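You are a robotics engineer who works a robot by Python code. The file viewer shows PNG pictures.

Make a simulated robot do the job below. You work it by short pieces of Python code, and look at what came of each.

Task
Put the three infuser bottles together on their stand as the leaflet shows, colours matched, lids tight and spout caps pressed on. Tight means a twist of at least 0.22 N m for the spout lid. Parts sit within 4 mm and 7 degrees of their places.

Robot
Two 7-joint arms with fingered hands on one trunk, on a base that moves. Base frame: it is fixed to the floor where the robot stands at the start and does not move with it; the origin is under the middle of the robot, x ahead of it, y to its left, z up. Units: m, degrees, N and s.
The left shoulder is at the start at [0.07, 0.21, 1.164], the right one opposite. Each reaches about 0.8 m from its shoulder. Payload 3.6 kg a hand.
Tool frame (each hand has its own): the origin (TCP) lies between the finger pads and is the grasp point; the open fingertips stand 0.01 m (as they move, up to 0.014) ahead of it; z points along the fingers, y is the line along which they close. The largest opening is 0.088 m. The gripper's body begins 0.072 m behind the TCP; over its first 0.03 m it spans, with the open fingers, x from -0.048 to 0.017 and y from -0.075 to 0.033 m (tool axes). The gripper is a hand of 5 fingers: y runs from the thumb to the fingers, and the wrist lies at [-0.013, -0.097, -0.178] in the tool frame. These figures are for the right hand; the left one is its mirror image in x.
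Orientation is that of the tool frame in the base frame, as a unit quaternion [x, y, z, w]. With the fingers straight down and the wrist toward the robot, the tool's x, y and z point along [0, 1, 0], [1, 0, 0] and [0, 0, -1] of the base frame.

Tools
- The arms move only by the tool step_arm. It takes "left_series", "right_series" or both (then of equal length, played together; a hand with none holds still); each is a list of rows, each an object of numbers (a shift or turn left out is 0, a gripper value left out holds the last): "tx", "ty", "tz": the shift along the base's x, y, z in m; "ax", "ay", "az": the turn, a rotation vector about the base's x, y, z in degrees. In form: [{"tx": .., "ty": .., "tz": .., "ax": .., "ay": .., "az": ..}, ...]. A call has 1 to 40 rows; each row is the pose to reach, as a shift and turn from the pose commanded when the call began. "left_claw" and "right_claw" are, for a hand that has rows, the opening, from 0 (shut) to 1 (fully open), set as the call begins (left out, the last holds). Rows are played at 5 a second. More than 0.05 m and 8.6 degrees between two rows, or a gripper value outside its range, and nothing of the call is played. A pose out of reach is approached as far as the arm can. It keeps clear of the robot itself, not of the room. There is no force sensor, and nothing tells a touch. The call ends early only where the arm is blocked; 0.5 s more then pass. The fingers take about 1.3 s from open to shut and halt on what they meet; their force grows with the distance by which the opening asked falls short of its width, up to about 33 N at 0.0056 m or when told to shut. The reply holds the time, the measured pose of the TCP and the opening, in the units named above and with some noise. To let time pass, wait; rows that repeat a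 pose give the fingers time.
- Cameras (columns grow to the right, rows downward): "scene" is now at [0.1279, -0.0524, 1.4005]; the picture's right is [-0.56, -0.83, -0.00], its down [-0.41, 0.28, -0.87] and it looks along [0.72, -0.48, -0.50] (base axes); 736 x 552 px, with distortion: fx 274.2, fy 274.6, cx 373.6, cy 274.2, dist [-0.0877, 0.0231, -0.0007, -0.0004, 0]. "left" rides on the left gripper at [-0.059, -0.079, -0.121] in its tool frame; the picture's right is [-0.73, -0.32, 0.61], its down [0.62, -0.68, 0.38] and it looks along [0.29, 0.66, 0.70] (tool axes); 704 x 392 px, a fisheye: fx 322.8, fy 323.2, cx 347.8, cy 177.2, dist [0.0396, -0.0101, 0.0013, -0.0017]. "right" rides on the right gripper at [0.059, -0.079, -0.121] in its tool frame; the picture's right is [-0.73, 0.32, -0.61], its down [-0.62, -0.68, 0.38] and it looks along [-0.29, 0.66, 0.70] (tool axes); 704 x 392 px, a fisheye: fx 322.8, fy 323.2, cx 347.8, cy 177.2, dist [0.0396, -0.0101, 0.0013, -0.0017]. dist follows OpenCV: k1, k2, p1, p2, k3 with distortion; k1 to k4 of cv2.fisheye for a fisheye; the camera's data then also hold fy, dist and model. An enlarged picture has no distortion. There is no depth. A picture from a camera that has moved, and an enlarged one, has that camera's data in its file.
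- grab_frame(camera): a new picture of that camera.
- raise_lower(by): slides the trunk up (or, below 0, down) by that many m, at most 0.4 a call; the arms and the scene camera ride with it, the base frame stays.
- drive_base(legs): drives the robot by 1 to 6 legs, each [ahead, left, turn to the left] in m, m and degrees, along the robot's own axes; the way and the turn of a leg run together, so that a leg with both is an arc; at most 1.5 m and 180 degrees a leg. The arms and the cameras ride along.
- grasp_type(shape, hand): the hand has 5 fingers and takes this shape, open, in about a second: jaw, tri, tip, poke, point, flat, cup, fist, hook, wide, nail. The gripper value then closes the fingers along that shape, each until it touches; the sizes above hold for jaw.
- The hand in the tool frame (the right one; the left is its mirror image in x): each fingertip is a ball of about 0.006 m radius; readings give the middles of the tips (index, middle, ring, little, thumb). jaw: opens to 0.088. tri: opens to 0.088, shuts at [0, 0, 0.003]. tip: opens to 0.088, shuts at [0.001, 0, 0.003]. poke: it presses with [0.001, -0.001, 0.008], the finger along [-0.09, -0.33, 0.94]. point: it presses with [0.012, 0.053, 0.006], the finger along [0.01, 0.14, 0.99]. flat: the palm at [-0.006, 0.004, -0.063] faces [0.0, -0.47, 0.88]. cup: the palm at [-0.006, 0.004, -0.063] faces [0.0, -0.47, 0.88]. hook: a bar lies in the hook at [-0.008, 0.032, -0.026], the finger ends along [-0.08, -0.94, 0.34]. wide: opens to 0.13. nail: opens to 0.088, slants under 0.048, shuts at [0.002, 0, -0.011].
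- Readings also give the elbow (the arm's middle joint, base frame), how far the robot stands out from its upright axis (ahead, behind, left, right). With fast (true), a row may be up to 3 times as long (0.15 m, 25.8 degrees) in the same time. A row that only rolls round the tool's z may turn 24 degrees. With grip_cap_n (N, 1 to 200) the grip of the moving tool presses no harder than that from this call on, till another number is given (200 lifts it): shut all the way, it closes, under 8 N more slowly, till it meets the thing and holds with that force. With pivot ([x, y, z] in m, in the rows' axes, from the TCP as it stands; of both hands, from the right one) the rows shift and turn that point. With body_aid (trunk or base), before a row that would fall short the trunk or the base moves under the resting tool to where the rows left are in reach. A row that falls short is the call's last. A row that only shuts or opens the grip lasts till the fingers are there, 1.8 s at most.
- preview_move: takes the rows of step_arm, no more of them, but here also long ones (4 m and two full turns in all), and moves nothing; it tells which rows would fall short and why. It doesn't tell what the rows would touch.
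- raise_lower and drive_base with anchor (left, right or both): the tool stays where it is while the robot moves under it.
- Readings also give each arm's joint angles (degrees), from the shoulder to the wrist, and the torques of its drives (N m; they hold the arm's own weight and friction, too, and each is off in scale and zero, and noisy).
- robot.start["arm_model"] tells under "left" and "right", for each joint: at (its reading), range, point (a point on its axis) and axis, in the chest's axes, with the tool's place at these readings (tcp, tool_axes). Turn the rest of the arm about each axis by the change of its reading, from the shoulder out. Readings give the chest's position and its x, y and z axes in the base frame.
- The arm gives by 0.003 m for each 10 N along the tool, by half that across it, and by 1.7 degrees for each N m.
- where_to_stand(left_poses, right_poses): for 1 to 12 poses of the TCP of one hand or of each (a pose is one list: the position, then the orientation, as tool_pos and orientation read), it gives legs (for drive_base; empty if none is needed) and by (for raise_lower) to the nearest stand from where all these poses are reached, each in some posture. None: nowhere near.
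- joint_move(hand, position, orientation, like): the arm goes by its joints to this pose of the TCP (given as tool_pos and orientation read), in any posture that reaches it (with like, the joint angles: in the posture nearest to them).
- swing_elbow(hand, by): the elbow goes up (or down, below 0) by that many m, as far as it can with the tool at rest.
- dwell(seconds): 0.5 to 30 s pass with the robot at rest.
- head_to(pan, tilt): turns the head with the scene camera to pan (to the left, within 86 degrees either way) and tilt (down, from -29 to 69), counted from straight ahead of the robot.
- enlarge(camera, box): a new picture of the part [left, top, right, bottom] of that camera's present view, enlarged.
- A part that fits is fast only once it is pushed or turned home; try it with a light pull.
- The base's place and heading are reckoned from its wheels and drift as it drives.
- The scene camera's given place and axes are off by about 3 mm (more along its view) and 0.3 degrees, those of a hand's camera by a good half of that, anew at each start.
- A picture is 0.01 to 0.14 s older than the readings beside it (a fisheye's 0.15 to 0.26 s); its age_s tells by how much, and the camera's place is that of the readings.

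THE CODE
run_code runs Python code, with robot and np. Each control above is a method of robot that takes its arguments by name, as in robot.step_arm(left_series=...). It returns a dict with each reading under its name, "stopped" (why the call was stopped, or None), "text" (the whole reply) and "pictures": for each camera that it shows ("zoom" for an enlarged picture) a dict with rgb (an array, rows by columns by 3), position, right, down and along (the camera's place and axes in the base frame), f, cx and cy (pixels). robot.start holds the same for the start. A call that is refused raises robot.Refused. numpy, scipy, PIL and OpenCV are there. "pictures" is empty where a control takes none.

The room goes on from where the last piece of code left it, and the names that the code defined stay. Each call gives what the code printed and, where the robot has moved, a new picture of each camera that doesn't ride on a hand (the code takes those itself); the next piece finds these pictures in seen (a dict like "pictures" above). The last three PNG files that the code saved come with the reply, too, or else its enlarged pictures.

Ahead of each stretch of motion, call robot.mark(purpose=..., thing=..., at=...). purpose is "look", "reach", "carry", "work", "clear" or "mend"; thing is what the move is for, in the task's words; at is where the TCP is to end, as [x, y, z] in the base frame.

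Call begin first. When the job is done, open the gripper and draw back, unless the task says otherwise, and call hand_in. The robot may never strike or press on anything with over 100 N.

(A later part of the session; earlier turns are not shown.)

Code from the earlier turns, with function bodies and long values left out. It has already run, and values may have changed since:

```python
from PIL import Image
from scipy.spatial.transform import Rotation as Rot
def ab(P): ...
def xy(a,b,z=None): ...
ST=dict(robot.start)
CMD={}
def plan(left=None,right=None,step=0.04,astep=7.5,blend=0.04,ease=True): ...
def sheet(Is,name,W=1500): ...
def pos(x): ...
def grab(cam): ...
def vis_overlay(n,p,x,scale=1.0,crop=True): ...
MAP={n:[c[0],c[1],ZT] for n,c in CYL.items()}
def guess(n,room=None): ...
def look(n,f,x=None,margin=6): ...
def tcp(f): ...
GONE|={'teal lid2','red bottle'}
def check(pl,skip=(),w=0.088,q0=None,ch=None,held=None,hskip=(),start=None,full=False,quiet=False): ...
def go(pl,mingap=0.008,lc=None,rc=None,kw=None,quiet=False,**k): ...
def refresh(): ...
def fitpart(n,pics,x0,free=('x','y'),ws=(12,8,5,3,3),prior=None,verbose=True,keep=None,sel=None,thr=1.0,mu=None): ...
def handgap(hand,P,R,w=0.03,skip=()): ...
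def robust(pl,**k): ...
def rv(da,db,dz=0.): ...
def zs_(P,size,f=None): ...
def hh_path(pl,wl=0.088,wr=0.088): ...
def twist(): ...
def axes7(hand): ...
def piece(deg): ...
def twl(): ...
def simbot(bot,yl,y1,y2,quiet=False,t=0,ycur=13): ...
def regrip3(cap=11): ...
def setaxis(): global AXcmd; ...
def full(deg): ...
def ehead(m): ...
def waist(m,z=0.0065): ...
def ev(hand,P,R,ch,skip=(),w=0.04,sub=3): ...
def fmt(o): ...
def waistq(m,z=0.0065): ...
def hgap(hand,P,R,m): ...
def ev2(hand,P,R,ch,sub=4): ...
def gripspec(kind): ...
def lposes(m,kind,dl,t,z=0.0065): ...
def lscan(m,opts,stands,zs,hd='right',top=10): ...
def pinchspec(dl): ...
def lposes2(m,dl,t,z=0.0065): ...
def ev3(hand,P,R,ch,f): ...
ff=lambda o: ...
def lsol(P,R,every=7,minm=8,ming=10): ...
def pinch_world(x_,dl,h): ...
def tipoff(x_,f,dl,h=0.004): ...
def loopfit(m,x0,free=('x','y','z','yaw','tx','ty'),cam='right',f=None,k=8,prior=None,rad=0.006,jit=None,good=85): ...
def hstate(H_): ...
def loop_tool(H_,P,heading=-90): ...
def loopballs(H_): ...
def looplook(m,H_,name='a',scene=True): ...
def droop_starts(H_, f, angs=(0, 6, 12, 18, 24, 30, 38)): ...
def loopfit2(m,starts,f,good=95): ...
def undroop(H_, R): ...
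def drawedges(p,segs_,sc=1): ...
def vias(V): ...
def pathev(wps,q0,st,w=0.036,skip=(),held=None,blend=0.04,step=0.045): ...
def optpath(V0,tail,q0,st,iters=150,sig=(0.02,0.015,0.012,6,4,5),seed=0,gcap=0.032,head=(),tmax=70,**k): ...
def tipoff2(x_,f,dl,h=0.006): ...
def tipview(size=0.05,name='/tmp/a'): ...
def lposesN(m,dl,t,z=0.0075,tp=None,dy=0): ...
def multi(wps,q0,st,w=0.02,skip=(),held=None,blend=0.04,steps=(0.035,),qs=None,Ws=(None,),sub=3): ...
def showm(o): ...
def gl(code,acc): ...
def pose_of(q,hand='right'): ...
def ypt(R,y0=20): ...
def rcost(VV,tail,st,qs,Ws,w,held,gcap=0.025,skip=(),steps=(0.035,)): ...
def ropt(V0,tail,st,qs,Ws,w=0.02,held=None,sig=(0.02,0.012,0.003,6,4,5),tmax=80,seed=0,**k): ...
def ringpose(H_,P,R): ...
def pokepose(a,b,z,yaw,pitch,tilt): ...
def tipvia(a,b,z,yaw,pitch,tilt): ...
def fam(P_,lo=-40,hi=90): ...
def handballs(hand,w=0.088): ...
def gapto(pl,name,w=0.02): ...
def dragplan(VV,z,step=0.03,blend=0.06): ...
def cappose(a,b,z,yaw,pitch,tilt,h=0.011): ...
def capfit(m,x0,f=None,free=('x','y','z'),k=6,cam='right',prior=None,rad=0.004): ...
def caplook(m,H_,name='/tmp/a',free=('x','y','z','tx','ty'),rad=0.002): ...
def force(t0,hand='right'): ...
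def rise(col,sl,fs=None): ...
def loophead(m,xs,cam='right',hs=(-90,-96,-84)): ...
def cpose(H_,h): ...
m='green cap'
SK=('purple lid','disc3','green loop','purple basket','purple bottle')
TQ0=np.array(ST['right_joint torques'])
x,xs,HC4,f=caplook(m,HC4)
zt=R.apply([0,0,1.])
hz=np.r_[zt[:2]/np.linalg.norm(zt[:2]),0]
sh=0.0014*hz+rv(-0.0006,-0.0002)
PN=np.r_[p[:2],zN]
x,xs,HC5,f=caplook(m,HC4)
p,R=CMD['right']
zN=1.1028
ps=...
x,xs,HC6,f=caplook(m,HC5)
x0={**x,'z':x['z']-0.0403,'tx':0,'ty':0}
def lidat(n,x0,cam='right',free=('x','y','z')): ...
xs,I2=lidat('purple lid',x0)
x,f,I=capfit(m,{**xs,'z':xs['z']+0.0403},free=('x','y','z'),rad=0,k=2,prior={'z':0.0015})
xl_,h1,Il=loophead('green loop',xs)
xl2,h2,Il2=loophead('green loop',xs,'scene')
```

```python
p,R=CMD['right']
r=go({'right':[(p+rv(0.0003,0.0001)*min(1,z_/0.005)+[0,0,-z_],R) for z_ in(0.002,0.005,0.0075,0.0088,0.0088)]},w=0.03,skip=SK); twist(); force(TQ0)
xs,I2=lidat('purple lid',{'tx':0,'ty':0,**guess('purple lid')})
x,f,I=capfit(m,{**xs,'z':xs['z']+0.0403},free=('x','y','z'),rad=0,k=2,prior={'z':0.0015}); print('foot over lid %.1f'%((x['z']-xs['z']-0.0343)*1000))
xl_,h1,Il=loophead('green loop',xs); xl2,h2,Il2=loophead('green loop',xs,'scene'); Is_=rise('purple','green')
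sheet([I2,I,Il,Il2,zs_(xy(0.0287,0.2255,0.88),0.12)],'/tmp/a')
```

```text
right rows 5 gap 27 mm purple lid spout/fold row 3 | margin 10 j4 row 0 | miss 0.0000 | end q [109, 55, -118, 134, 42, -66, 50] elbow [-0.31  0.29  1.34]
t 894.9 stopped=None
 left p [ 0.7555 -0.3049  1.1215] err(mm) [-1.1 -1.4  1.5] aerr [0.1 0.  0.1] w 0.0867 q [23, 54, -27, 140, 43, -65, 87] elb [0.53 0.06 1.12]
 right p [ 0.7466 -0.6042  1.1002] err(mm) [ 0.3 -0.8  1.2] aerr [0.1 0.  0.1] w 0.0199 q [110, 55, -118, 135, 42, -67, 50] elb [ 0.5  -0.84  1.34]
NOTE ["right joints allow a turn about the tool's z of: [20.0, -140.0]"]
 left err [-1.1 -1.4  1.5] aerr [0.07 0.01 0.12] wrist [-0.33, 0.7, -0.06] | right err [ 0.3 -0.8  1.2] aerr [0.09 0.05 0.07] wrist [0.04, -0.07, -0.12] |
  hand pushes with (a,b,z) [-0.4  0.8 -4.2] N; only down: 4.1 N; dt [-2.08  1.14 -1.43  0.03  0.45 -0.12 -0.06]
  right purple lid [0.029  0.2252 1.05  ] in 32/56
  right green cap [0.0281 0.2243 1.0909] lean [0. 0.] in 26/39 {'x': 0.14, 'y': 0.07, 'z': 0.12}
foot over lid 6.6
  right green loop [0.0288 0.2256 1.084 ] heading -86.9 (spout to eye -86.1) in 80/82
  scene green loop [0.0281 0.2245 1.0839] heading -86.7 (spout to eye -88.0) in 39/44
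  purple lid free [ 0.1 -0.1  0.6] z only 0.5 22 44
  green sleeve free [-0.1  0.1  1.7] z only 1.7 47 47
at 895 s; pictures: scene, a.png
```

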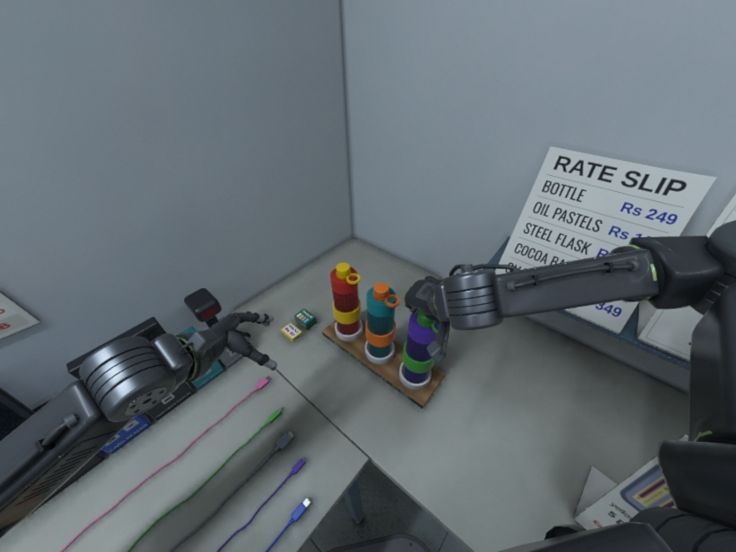

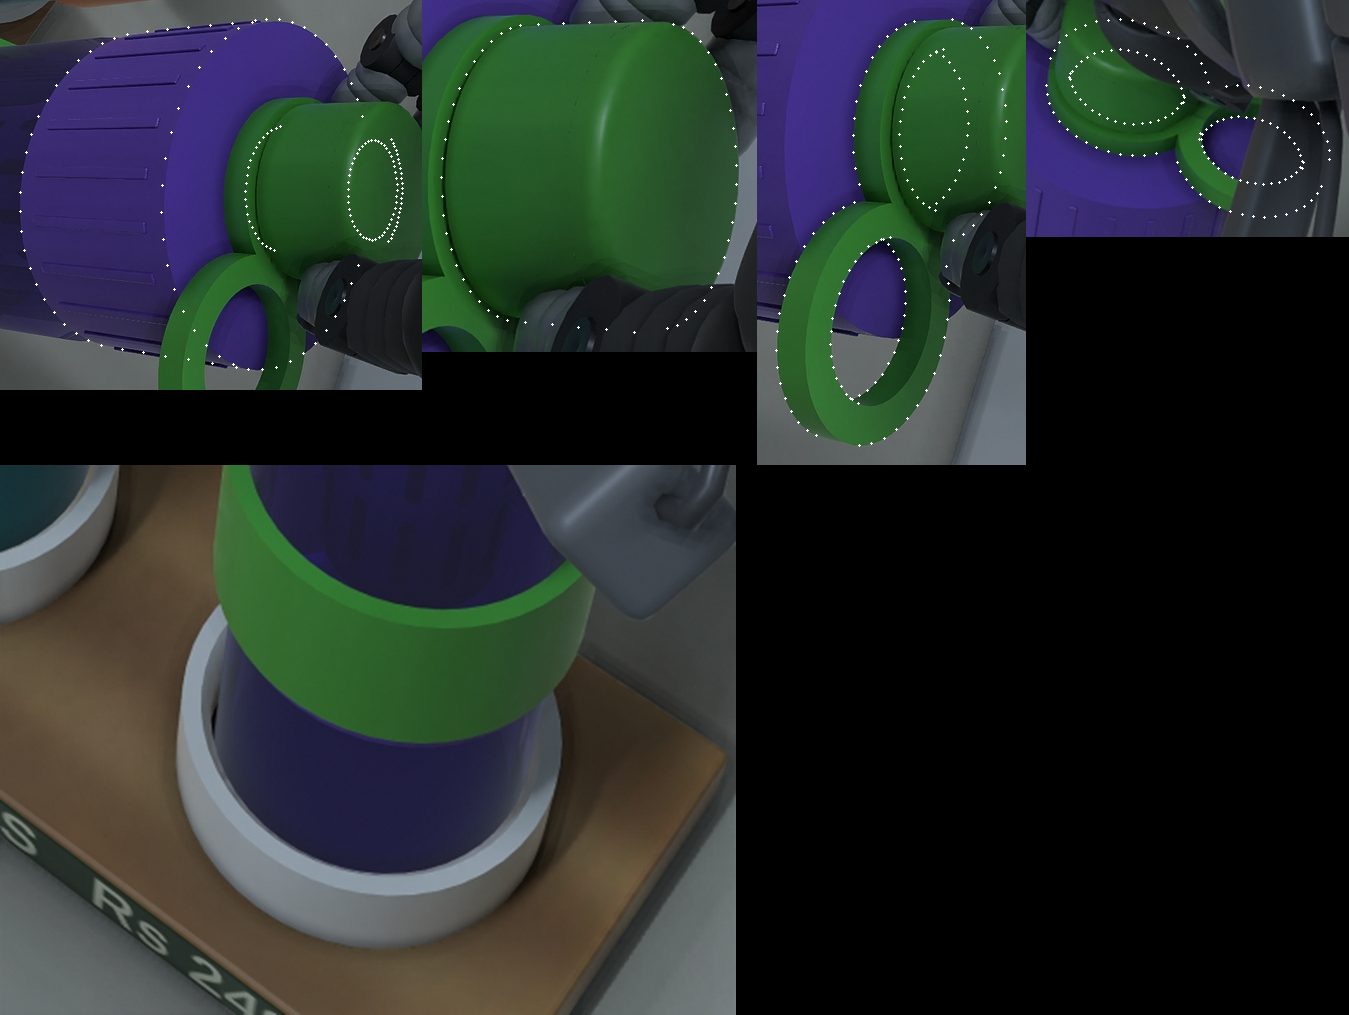

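```python
fs=grab('scene')
for c_,s_ in(('red','yellow'),('teal','orange'),('purple','green')): rise(c_,s_,fs)
for n_ in('teal lid','purple lid'):
    lidat(n_,{'tx':0,'ty':0,**guess(n_)})
f=grab('right'); p_,R_=tcp(f); print(p_,CMD['right'][0],ST['right_tool_pos'],ST['chest position'],ST['trunk travel left (down, up)'])
print([ (k,np.round(v,4).tolist()) for k,v in MAP.items() if 'sleeve' in k or 'lid' in k or 'bottle' in k or 'ring' in k or 'stand' in k])
sheet([zs_(xy(a_,0.2255,0.88),0.10) for a_ in(0.259,0.145,0.0287)],'/tmp/a')
```

```text
red lid free [ 0.5 -0.8  0.1] z only -0.7 14 43
  yellow sleeve free [ 0.2 -0.7 -0.3] z only -0.7 15 60
  teal lid free [-1.   0.3  0.1] z only -0.9 10 38
  orange sleeve free [-1.   0.4 -0.1] z only -0.3 9 35
  purple lid free [ 0.1 -0.1  0.6] z only 0.5 23 45
  green sleeve free [-0.1  0.1  1.7] z only 1.7 47 47
  right teal lid [0.1424 0.2239 1.051 ] in 38/59
  right purple lid [0.0291 0.2252 1.05  ] in 34/57
[ 0.747  -0.603   1.1016] [ 0.7463 -0.6034  1.099 ] [0.7466, -0.6042, 1.1002] [0.3006, -0.3612, 1.2903] [-0.827, 0.113]
[('red bottle', [0.2587, 0.225, 0.8675]), ('teal bottle', [0.145, 0.2252, 0.8675]), ('purple bottle', [0.0298, 0.2257, 0.8682]), ('yellow sleeve', [0.2593, 0.2254, 0.9418]), ('orange sleeve', [0.1449, 0.2251, 0.942]), ('green sleeve', [0.0294, 0.2256, 0.942]), ('red lid', [0.2587, 0.225, 1.0483]), ('purple lid', [0.0287, 0.2255, 1.0483]), ('teal lid', [0.145, 0.2252, 1.0483]), ('ringR', [0.2593, 0.2251, 0.8675]), ('ringT', [0.1445, 0.225, 0.8675]), ('ringP', [0.0294, 0.225, 0.8675]), ('purple bottle2', [0.4291, 0.3561, 0.8499]), ('teal lid2', [0.5636, 0.4627, 0.8499]), ('red bottle2', [0.3043, 0.4946, 0.8499])]
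at 895 s; pictures: a.png
```

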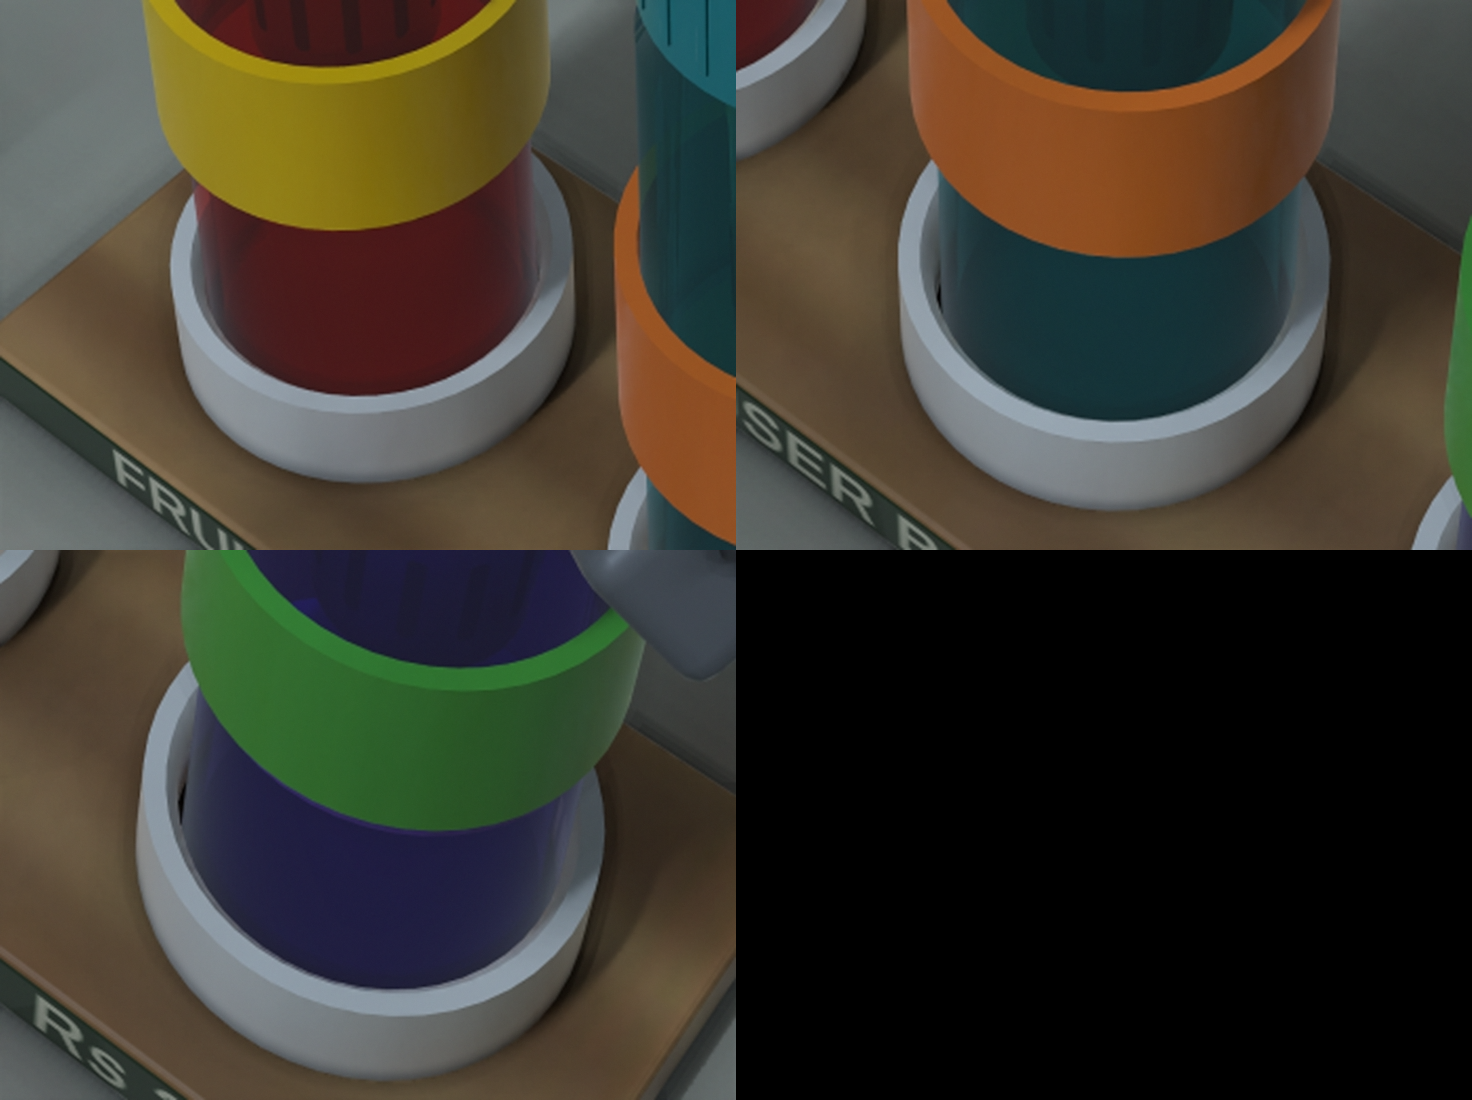

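```python
p,R=CMD['right']; cW=p+R.apply(HC6['c']); ps=[]
for a_,dz in((-1.4,0.0004),(-2.8,0.0008),(-2.8,0.0008)):
    Rk=Rot.from_euler('z',a_,degrees=True)*R; ps.append((cW+[0,0,dz]-Rk.apply(HC6['c']),Rk))
r=go({'right':ps},w=0.03,skip=SK); twist(); force(TQ0)
xs,I2=lidat('purple lid',{'tx':0,'ty':0,**guess('purple lid')})
xl_,h1,Il=loophead('green loop',xs); xl2,h2,Il2=loophead('green loop',xs,'scene')
sheet([I2,Il,Il2],'/tmp/a')
# plan the way out (not played yet)
GONE.discard('green cap'); MAP['green cap']=[0.0287,0.2255,1.0884]; refresh()
p,R=CMD['right']; print(ab(p),np.round(ypt(R,80),1))
for w_ in(0.045,0.055):
    print(w_,handgap('right',p,R,w_,SK+('green cap',))[:3],handgap('right',p,R,w_,('green cap',))[:3])
```

```text
right rows 3 gap 27 mm purple lid spout/fold row 0 | margin 10 j4 row 0 | miss 0.0000 | end q [109, 54, -117, 134, 42, -69, 53] elbow [-0.3   0.29  1.34]
t 895.9 stopped=None
 left p [ 0.7557 -0.305   1.1215] err(mm) [-0.9 -1.5  1.5] aerr [0.1 0.  0.1] w 0.0867 q [23, 54, -27, 140, 43, -65, 87] elb [0.52 0.06 1.12]
 right p [ 0.7467 -0.6041  1.1005] err(mm) [ 0.5 -0.6  0.7] aerr [-0.1 -0.1  0.2] w 0.0196 q [109, 54, -117, 135, 42, -70, 53] elb [ 0.5  -0.84  1.34]
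NOTE ["right joints allow a turn about the tool's z of: [40.0, -140.0]"]
 left err [-0.9 -1.5  1.5] aerr [0.07 0.01 0.12] wrist [-0.32, 0.65, -0.04] | right err [ 0.5 -0.6  0.7] aerr [-0.06 -0.11  0.18] wrist [-0.01, -0.04, -0.17] |
  hand pushes with (a,b,z) [-0.9  0.3 -2.6] N; only down: 3.0 N; dt [-1.03  0.81 -1.   -0.07  0.4  -0.09 -0.11]
  right purple lid [0.0277 0.2247 1.0491] in 31/53
  right green loop [0.0275 0.2249 1.0833] heading -86.5 (spout to eye -86.3) in 79/87
  scene green loop [0.0282 0.2247 1.0835] heading -86.6 (spout to eye -86.7) in 26/32
[0.0286 0.2264 1.0998] [80.6  1.1 26.9]
0.045 (0.06454083248149993, 'orange loop eye', np.str_('fold')) (0.027823662333011874, 'purple lid spout', np.str_('fold'))
0.055 (0.06454083248149993, 'orange loop eye', np.str_('fold')) (0.027823662333011874, 'purple lid spout', np.str_('fold'))
at 896 s; pictures: scene, a.png
```

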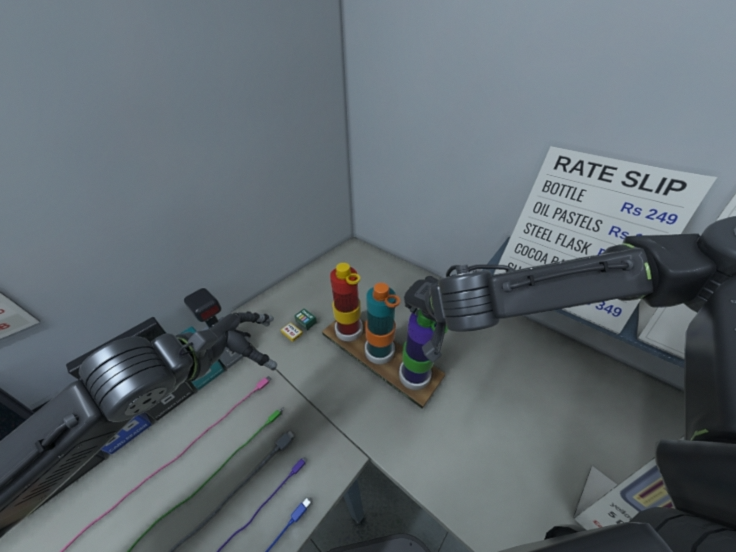

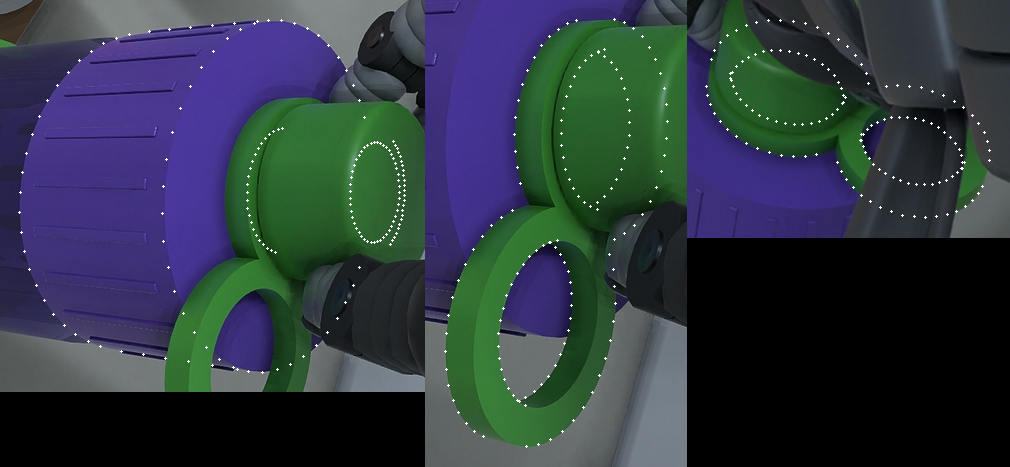

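```python
p,R=CMD['right']; sh=rv(0.0005,0.0002)
r=go({'right':[(p+sh*k+[0,0,z_],R) for k,z_ in((0.6,0.0016),(1,0.0028),(1,0.0028))]},w=0.03,skip=SK+('green cap',)); twist(); force(TQ0)
xs,I2=lidat('purple lid',{'tx':0,'ty':0,**guess('purple lid')}); lidat('teal lid',{'tx':0,'ty':0,**guess('teal lid')})
xl_,h1,Il=loophead('green loop',xs); xl2,h2,Il2=loophead('green loop',xs,'scene'); rise('purple','green')
sheet([I2,Il,Il2],'/tmp/a')
```

```text
right rows 3 gap 25 mm green cap/fold row 0 | margin 10 j4 row 0 | miss 0.0000 | end q [109, 54, -117, 134, 43, -69, 53] elbow [-0.3   0.29  1.34]
t 896.8 stopped=None
 left p [ 0.7558 -0.3052  1.1215] err(mm) [-0.8 -1.7  1.5] aerr [0.1 0.  0.1] w 0.0867 q [23, 54, -27, 140, 43, -65, 87] elb [0.52 0.06 1.12]
 right p [ 0.7475 -0.6044  1.1028] err(mm) [ 0.7 -1.   0.2] aerr [-0.1 -0.1  0.2] w 0.0195 q [110, 54, -117, 134, 43, -70, 53] elb [ 0.5  -0.83  1.34]
NOTE ["right joints allow a turn about the tool's z of: [50.0, -140.0]"]
 left err [-0.8 -1.7  1.5] aerr [0.07 0.01 0.12] wrist [-0.31, 0.64, -0.03] | right err [ 0.7 -1.   0.2] aerr [-0.06 -0.11  0.18] wrist [-0.47, -0.12, -0.21] |
  hand pushes with (a,b,z) [-1.4  0.   2.5] N; only down: -1.4 N; dt [ 1.36  0.25  0.57 -0.41 -0.06 -0.17 -0.15]
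  right purple lid [0.029  0.2254 1.0511] in 30/55
  right teal lid [0.1425 0.2242 1.0508] in 41/60
  right green loop [0.0288 0.2257 1.0852] heading -87.9 (spout to eye -87.3) in 80/87
  scene green loop [0.0285 0.2251 1.0852] heading -87.8 (spout to eye -88.3) in 29/34
  purple lid free [ 0.4 -0.   2.6] z only 2.5 17 38
  green sleeve free [0.  0.  3.4] z only 3.5 42 42
at 897 s; pictures: scene, a.png
```

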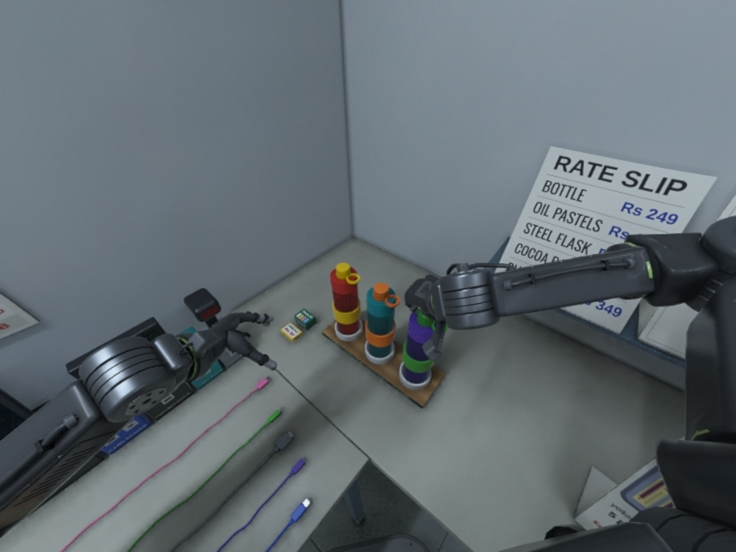

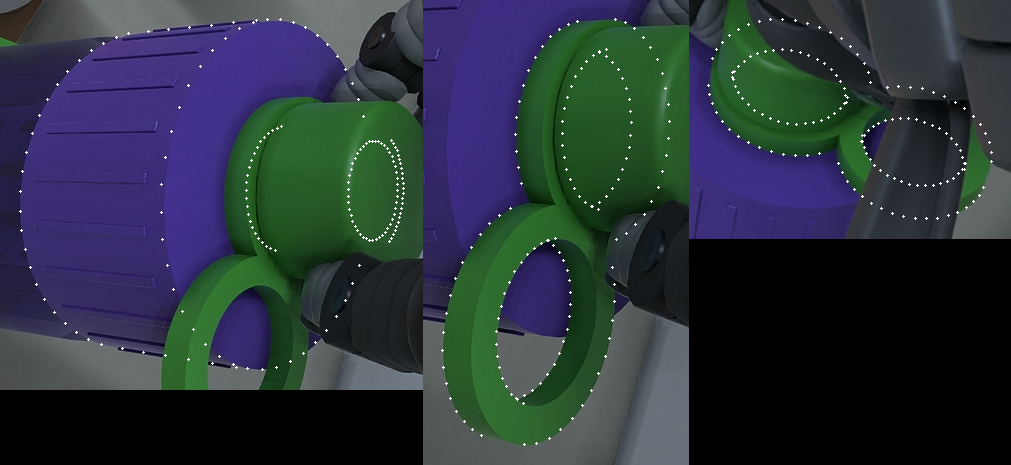

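```python
p,R=CMD['right']; cW=p+R.apply(HC6['c']); ps=[]
for a_,dz in((-1.5,-0.0006),(-1.8,-0.0022),(-1.8,-0.0026)):
    Rk=Rot.from_euler('z',a_,degrees=True)*R; ps.append((cW+[0,0,dz]-Rk.apply(HC6['c']),Rk))
r=go({'right':ps},w=0.03,skip=SK+('green cap',)); twist(); force(TQ0)
xs,I2=lidat('purple lid',{'tx':0,'ty':0,**guess('purple lid')}); lidat('teal lid',{'tx':0,'ty':0,**guess('teal lid')})
xl_,h1,Il=loophead('green loop',xs); xl2,h2,Il2=loophead('green loop',xs,'scene'); rise('purple','green')
p,R=CMD['right']; p=p+[0,0,0.001]
for E_ in([-0.05,0.17,1.17,76,0,20],[-0.07,0.15,1.15,72,0,20],[-0.09,0.18,1.15,72,0,22],[-0.08,0.12,1.13,70,0,15]):
    plE=plan(right=[(p+[0,0,0.04],R)]+vias([E_]),blend=0.03); c=check(plE,w=0.055,skip=SK+('green cap',)); print(E_,robust(plE,w=0.055,skip=SK+('green cap',)),handgap('right',*plE['right'][-1],0.055,())[:3]); hh_path(plE)
```

```text
right rows 3 gap 25 mm green cap/fold row 2 | margin 10 j4 row 0 | miss 0.0000 | end q [109, 53, -117, 134, 42, -71, 55] elbow [-0.3   0.29  1.34]
t 897.5 stopped=None
 left p [ 0.7557 -0.3051  1.1215] err(mm) [-0.9 -1.6  1.5] aerr [0.1 0.  0.1] w 0.0867 q [23, 54, -27, 140, 43, -65, 87] elb [0.52 0.06 1.12]
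 right p [ 0.7472 -0.6029  1.1015] err(mm) [0.5 0.6 1.5] aerr [-0.3 -0.1  0.2] w 0.0198 q [109, 53, -116, 134, 43, -72, 55] elb [ 0.51 -0.83  1.34]
NOTE ["right joints allow a turn about the tool's z of: [50.0, -140.0]"]
 left err [-0.9 -1.6  1.5] aerr [0.07 0.01 0.12] wrist [-0.34, 0.68, 0.0] | right err [0.5 0.6 1.5] aerr [-0.3  -0.06  0.24] wrist [-0.26, -0.04, -0.08] |
  hand pushes with (a,b,z) [-0.5  0.3 -0.7] N; only down: 0.9 N; dt [-0.41  0.48 -0.13 -0.25  0.15 -0.09 -0.02]
  right purple lid [0.0307 0.2243 1.048 ] in 38/54
  right teal lid [0.1438 0.2251 1.0479] in 42/60
  right green loop [0.0306 0.2239 1.0824] heading -90.7 (spout to eye -91.5) in 75/81
  scene green loop [0.0303 0.2252 1.0825] heading -90.6 (spout to eye -89.0) in 25/30
  purple lid free [ 1.5 -0.8  0.9] z only -0.8 6 15
  green sleeve free [ 0.6 -0.2  1.9] z only 1.8 15 46
right rows 5 gap 32 mm orange loop eye/finger row 0 | margin 0 j4 row 3 | miss 0.0237 | end q [117, 63, -102, 144, 70, -81, 51] elbow [-0.35  0.28  1.36]
   right gap 32 margin 0 miss 0.024 end [117, 63, -102, 144, 70, -81, 51]
   right gap 32 margin 0 miss 0.024 end [117, 63, -102, 144, 70, -81, 51]
   right gap 32 margin 0 miss 0.024 end [116, 63, -102, 144, 70, -81, 51]
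[-0.05, 0.17, 1.17, 76, 0, 20] 0.03215487126070826 (0.10824526944999954, 'green cap', np.str_('fold'))
hand to hand 225 ('thumb', 'cam')
right rows 6 gap 32 mm orange loop eye/finger row 0 | margin 0 j4 row 2 | miss 0.0452 | end q [123, 57, -111, 144, 73, -81, 60] elbow [-0.33  0.28  1.39]
   right gap 32 margin 0 miss 0.045 end [123, 57, -111, 144, 73, -81, 60]
   right gap 32 margin 0 miss 0.045 end [123, 57, -111, 144, 73, -81, 60]
   right gap 32 margin 0 miss 0.045 end [122, 57, -111, 144, 73, -81, 60]
[-0.07, 0.15, 1.15, 72, 0, 20] 0.031730831202861624 (0.10948245395514909, 'green cap', np.str_('fold'))
hand to hand 225 ('thumb', 'cam')
right rows 6 gap 32 mm orange loop eye/finger row 0 | margin 0 j4 row 4 | miss 0.0460 | end q [121, 67, -111, 144, 71, -81, 49] elbow [-0.38  0.27  1.36]
   right gap 32 margin 0 miss 0.046 end [121, 67, -111, 144, 71, -81, 49]
   right gap 32 margin 0 miss 0.046 end [121, 67, -111, 144, 71, -81, 49]
   right gap 32 margin 0 miss 0.046 end [121, 67, -110, 144, 71, -81, 49]
[-0.09, 0.18, 1.15, 72, 0, 22] 0.03180025446788449 (0.11058830092228128, 'green loop eye', np.str_('fold'))
hand to hand 225 ('thumb', 'cam')
right rows 6 gap 32 mm orange loop eye/finger row 0 | margin 0 j4 row 3 | miss 0.0609 | end q [118, 53, -109, 144, 75, -81, 67] elbow [-0.3   0.28  1.38]
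   right gap 32 margin 0 miss 0.061 end [118, 53, -109, 144, 75, -81, 67]
   right gap 32 margin 0 miss 0.061 end [118, 53, -109, 144, 75, -81, 67]
   right gap 32 margin 0 miss 0.061 end [118, 53, -109, 144, 75, -81, 67]
[-0.08, 0.12, 1.13, 70, 0, 15] 0.03245353163724326 (0.11300720958947802, 'green loop eye', np.str_('fold'))
hand to hand 211 ('cam', 'cam')
at 898 s; pictures: scene, 2681_zoom.png, 2683_zoom.png, 2684_zoom.png
```

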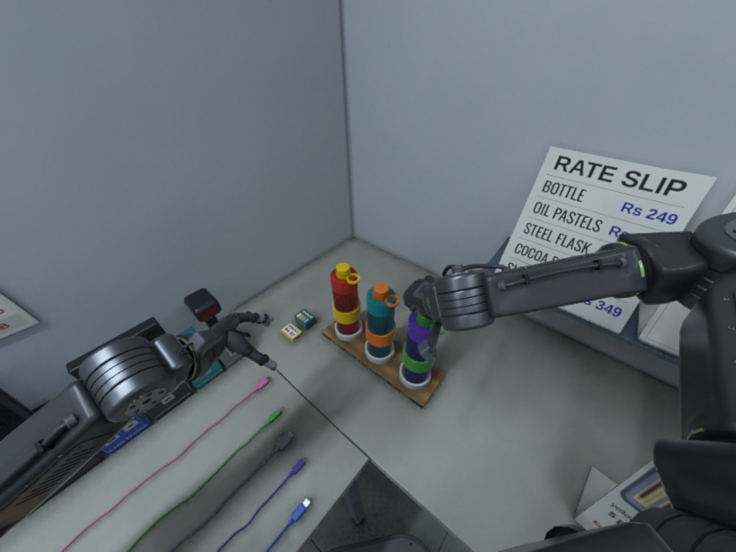

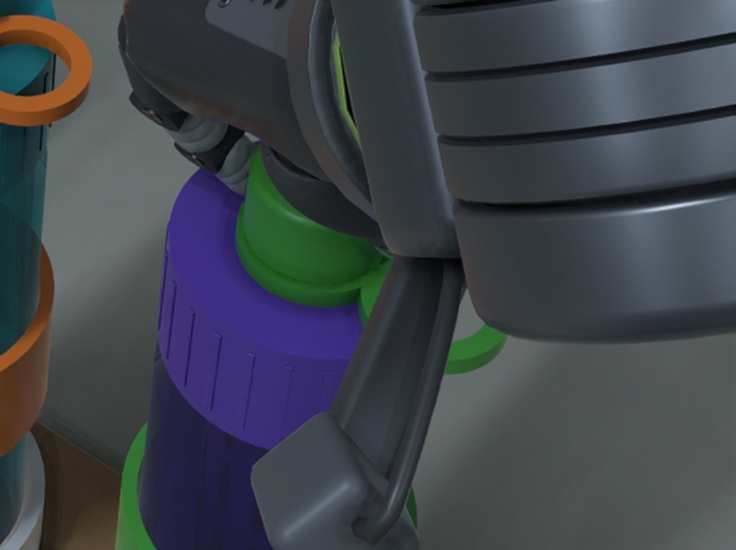

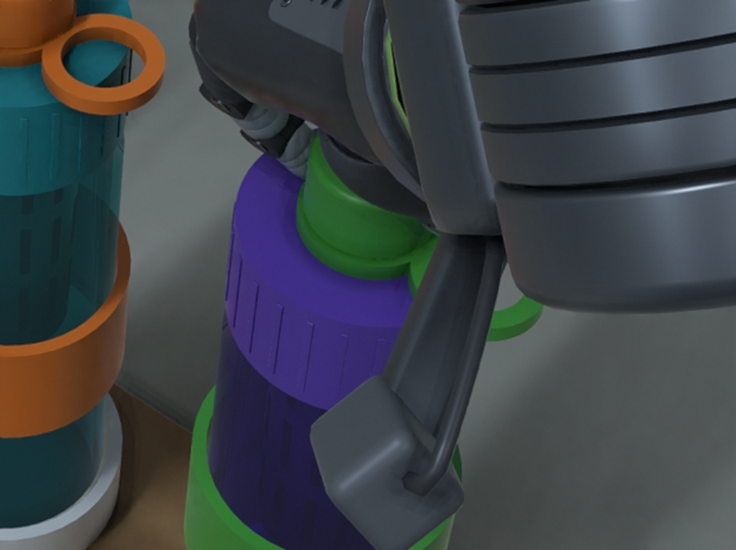

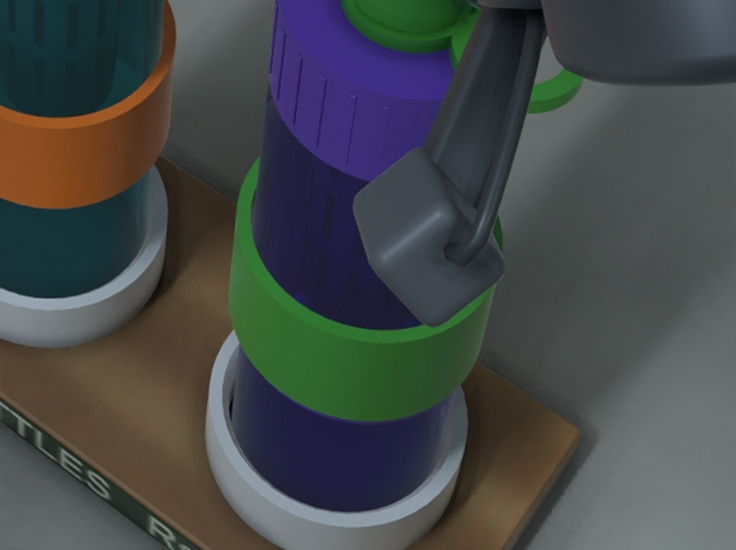

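```python
p,R=CMD['right']; p=p+[0,0,0.0005]; res=[]
for E_ in([0.03,0.25,1.22,80,0,32],[0.01,0.27,1.21,82,0,35],[0.0,0.22,1.21,80,0,40],[-0.02,0.26,1.19,80,0,40],[-0.04,0.22,1.17,80,0,45],[0.03,0.19,1.22,80,0,40],[0.04,0.15,1.20,80,0,40],[-0.02,0.17,1.18,85,0,50],[-0.06,0.29,1.16,80,0,40]):
    plE=plan(right=[(p+[0,0,0.04],R)]+vias([E_]),blend=0.03); print(E_); c=check(plE,w=0.055,skip=SK+('green cap',)); print('    end gap',handgap('right',*plE['right'][-1],0.055,())[:3])
```

```text
[0.03, 0.25, 1.22, 80, 0, 32]
right rows 5 gap 32 mm orange loop eye/finger row 0 | margin 5 j6 row 4 | miss 0.0001 | end q [124, 54, -110, 129, 63, -76, 38] elbow [-0.32  0.27  1.4 ]
    end gap (0.14538294496227264, 'green cap', np.str_('fold'))
[0.01, 0.27, 1.21, 82, 0, 35]
right rows 5 gap 32 mm orange loop eye/finger row 0 | margin 7 j6 row 4 | miss 0.0000 | end q [124, 60, -112, 132, 58, -74, 33] elbow [-0.34  0.28  1.38]
    end gap (0.137570949292894, 'green cap', np.str_('fold'))
[0.0, 0.22, 1.21, 80, 0, 40]
right rows 5 gap 31 mm orange loop eye/finger row 0 | margin 0 j6 row 4 | miss 0.0000 | end q [132, 51, -119, 141, 57, -81, 49] elbow [-0.31  0.26  1.42]
    end gap (0.13442962608883569, 'green cap', np.str_('fold'))
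[-0.02, 0.26, 1.19, 80, 0, 40]
right rows 5 gap 31 mm orange loop eye/finger row 0 | margin 1 j6 row 4 | miss 0.0000 | end q [123, 62, -115, 140, 50, -80, 39] elbow [-0.35  0.28  1.37]
    end gap (0.11736192797518656, 'green cap', np.str_('fold'))
[-0.04, 0.22, 1.17, 80, 0, 45]
right rows 5 gap 32 mm orange loop eye/finger row 0 | margin 0 j4 row 3 | miss 0.0232 | end q [135, 48, -131, 144, 52, -81, 55] elbow [-0.3   0.26  1.43]
    end gap (0.0986558193664807, 'green cap', np.str_('fold'))
[0.03, 0.19, 1.22, 80, 0, 40]
right rows 5 gap 32 mm orange loop eye/finger row 0 | margin 0 j6 row 2 | miss 0.0000 | end q [134, 40, -118, 137, 62, -80, 55] elbow [-0.27  0.24  1.46]
    end gap (0.1464350154068073, 'green cap', np.str_('fold'))
[0.04, 0.15, 1.2, 80, 0, 40]
right rows 5 gap 32 mm orange loop eye/finger row 0 | margin 0 j6 row 2 | miss 0.0001 | end q [135, 29, -120, 138, 64, -80, 66] elbow [-0.22  0.22  1.48]
    end gap (0.13965784867863432, 'green cap', np.str_('fold'))
[-0.02, 0.17, 1.18, 85, 0, 50]
right rows 6 gap 32 mm orange loop eye/finger row 0 | margin 0 j4 row 3 | miss 0.0311 | end q [140, 27, -131, 144, 59, -81, 66] elbow [-0.22  0.2   1.5 ]
    end gap (0.11526214222109371, 'green cap', np.str_('fold'))
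[-0.06, 0.29, 1.16, 80, 0, 40]
right rows 5 gap 32 mm orange loop eye/finger row 0 | margin 1 j4 row 4 | miss 0.0001 | end q [121, 75, -120, 143, 42, -75, 32] elbow [-0.41  0.27  1.33]
    end gap (0.11171580633179515, 'green cap', np.str_('fold'))
at 898 s; pictures: none, as the robot has not moved
```

```python
p,R=CMD['right']; p=p+[0,0,0.0005]
E_=vias([[0.02,0.26,1.21,84,0,31]])[0]; p1=p+[0,0,0.035]; dR=(E_[1]*R.inv()).as_rotvec()
ps=[(p,R)]*3+[(p+[0,0,z_],R) for z_ in(0.006,0.018,0.035)]+[(p1+(E_[0]-p1)*np.array([kx,kx,kz]),Rot.from_rotvec(dR*kx)*R) for kx,kz in((0.2,0.32),(0.55,0.65),(0.85,0.9),(1,1))]
plE={'right':ps}; c=check(plE,w=0.055,skip=SK+('green cap',)); g_=robust(plE,w=0.055,skip=SK+('green cap',)); assert g_>0.02 and c['margin']>3
robot.mark(purpose='clear',thing='green spout cap',at=[float(v) for v in E_[0]])
r=go(plE,rc=0.60,w=0.055,skip=SK+('green cap',)); twist(); print(ST['right_fingertips'],ST['right_width'],ST['left_width'])
f=grab('right')
sheet([Image.fromarray(f['rgb']),zs_(xy(0.145,0.2255,0.99),0.36)],'/tmp/a')
```

```text
right rows 10 gap 25 mm green cap/fold row 0 | margin 9 j6 row 5 | miss 0.0001 | end q [123, 59, -111, 130, 62, -71, 32] elbow [-0.34  0.28  1.38]
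   right gap 25 margin 9 miss 0.000 end [123, 59, -111, 130, 62, -71, 32]
   right gap 25 margin 10 miss 0.000 end [130, 58, -118, 130, 63, -67, 34]
   right gap 25 margin 6 miss 0.000 end [117, 60, -103, 130, 62, -74, 30]
right rows 10 gap 25 mm green cap/fold row 0 | margin 9 j6 row 5 | miss 0.0001 | end q [123, 59, -111, 130, 62, -71, 32] elbow [-0.34  0.28  1.38]
t 901.1 stopped=None
 left p [ 0.7558 -0.3053  1.1214] err(mm) [-0.8 -1.8  1.4] aerr [0.1 0.  0.2] w 0.0867 q [23, 54, -27, 140, 43, -65, 87] elb [0.53 0.06 1.13]
 right p [ 0.7586 -0.6351  1.2089] err(mm) [ 1.3  1.3 -1.1] aerr [ 0.1  0.2 -0.1] w 0.0531 q [122, 59, -110, 130, 62, -71, 32] elb [ 0.46 -0.85  1.38]
NOTE ["right joints allow a turn about the tool's z of: [60.0, -110.0]"]
 left err [-0.8 -1.8  1.4] aerr [0.1  0.04 0.2 ] wrist [-0.26, 0.62, -0.02] | right err [ 1.3  1.3 -1.1] aerr [ 0.1   0.16 -0.07] wrist [-0.36, 0.18, -0.09] |
[[0.0085, 0.0324, 0.0041], [-0.0081, 0.032, 0.0038], [-0.0212, -0.0064, -0.0474], [-0.0314, -0.0072, -0.0517], [0.0002, -0.0329, 0.0017]] 0.0531 0.0867
at 901 s; pictures: scene, a.png
```

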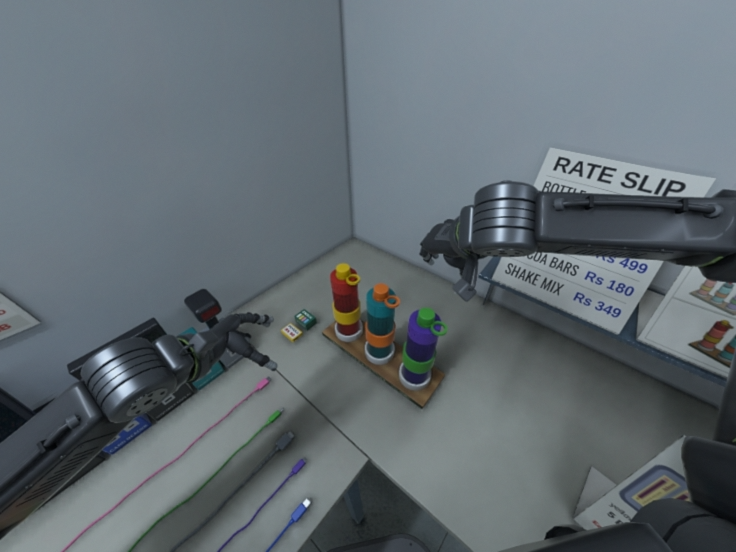

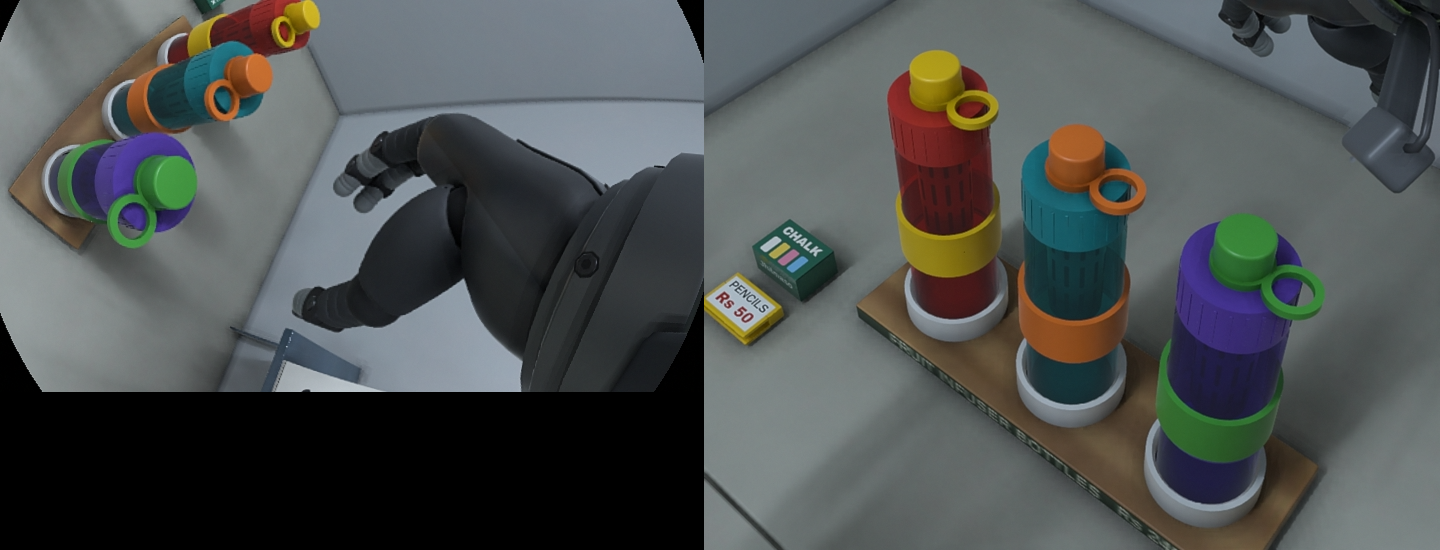

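```python
Is=[]
for col,acc in(('red','yellow'),('teal','orange'),('purple','green')):
    print(col)
    for cam in('scene','right'):
        try:
            xs_,I2=lidat(col+' lid',{'tx':0,'ty':0,**guess(col+' lid')},cam=cam)
            xl_,h1,Il=loophead(acc+' loop',xs_,cam)
            xc,f,Ic=capfit(acc+' cap',{**xs_,'z':xs_['z']+0.0403},free=('x','y','z'),rad=0,k=2,cam=cam,prior={'z':0.002,'x':0.001,'y':0.001}); print('    foot over lid %.1f'%((xc['z']-xs_['z']-0.0343)*1000))
            if cam=='scene':
                xv,Iv=lidat(acc+' sleeve',{'tx':0,'ty':0,**guess(acc+' sleeve')},cam=cam); Is+=[I2,Il,Ic,Iv]
        except Exception as e: print('   ',cam,'no fit',repr(e)[:80])
sheet(Is,'/tmp/a')
sheet([zs_(xy(a_,0.2255,1.085),0.10) for a_ in(0.259,0.145,0.0287)]+[Image.fromarray(robot.enlarge(camera='scene',box=[630,262,736,385])['pictures']['zoom']['rgb'])],'/tmp/b')
```

```text
red
  scene red lid [0.2578 0.2229 1.0499] in 49/60
  scene yellow loop [0.2583 0.2232 1.0843] heading -88.7 (spout to eye -88.0) in 91/98
  scene yellow cap [0.2579 0.2231 1.09  ] lean [0. 0.] in 48/54 {'x': 0.3, 'y': 0.07, 'z': 0.25}
    foot over lid 5.8
  scene yellow sleeve [0.2594 0.2244 0.9419] in 60/62
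  right red lid [0.2568 0.225  1.052 ] in 40/62
  right yellow loop [0.2582 0.2254 1.0859] heading -88.4 (spout to eye -87.5) in 85/94
  right yellow cap [0.2573 0.2251 1.092 ] lean [0. 0.] in 49/58 {'x': 0.23, 'y': 0.08, 'z': 0.15}
    foot over lid 5.7
teal
  scene teal lid [0.1426 0.2236 1.0505] in 48/60
  scene orange loop [0.1434 0.2237 1.0846] heading -88.6 (spout to eye -88.4) in 90/95
  scene orange cap [0.1426 0.2236 1.0905] lean [0. 0.] in 43/55 {'x': 0.29, 'y': 0.11, 'z': 0.28}
    foot over lid 5.7
  scene orange sleeve [0.1435 0.225  0.9429] in 61/62
  right teal lid [0.1426 0.2266 1.0517] in 46/59
  right orange loop [0.1438 0.2264 1.0856] heading -88.2 (spout to eye -88.7) in 86/92
  right orange cap [0.1429 0.2267 1.0916] lean [0. 0.] in 40/54 {'x': 0.18, 'y': 0.03, 'z': 0.15}
    foot over lid 5.7
purple
  scene purple lid [0.0284 0.2243 1.0504] in 61/63
  scene green loop [0.0282 0.2244 1.0844] heading -91.0 (spout to eye -90.8) in 81/84
  scene green cap [0.0283 0.2243 1.0906] lean [0. 0.] in 40/53 {'x': 0.25, 'y': 0.17, 'z': 0.31}
    foot over lid 5.9
  scene green sleeve [0.0296 0.2261 0.9432] in 52/53
  right purple lid [0.0287 0.2278 1.0508] in 57/61
  right green loop [0.0283 0.2275 1.0853] heading -90.7 (spout to eye -91.3) in 73/77
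  right green cap [0.0283 0.2275 1.0917] lean [0. 0.] in 35/54 {'x': 0.11, 'y': 0.05, 'z': 0.18}
    foot over lid 6.6
at 901 s; pictures: a.png, b.png
```

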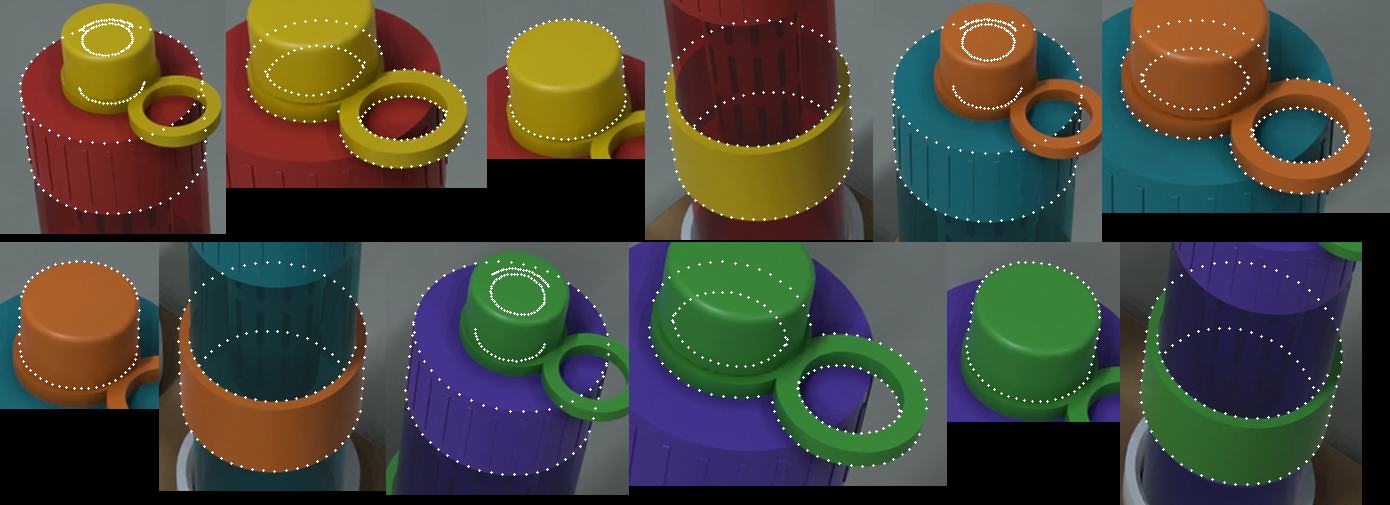

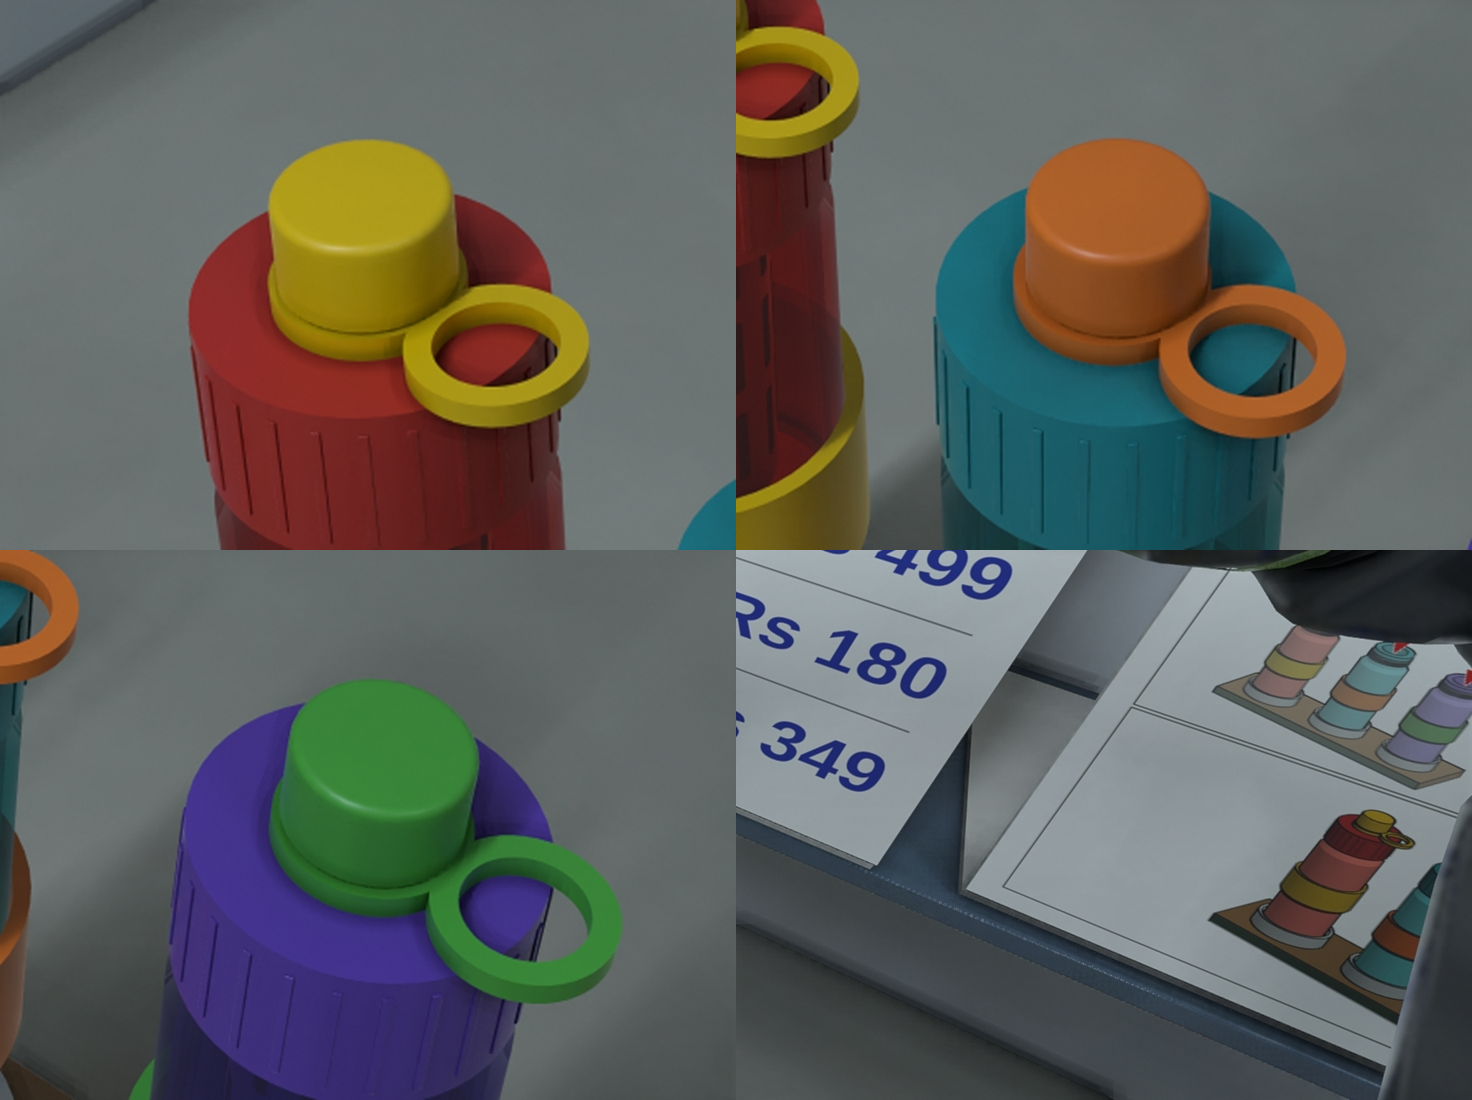

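Request:
hand_in()

```text
Handed in.
```

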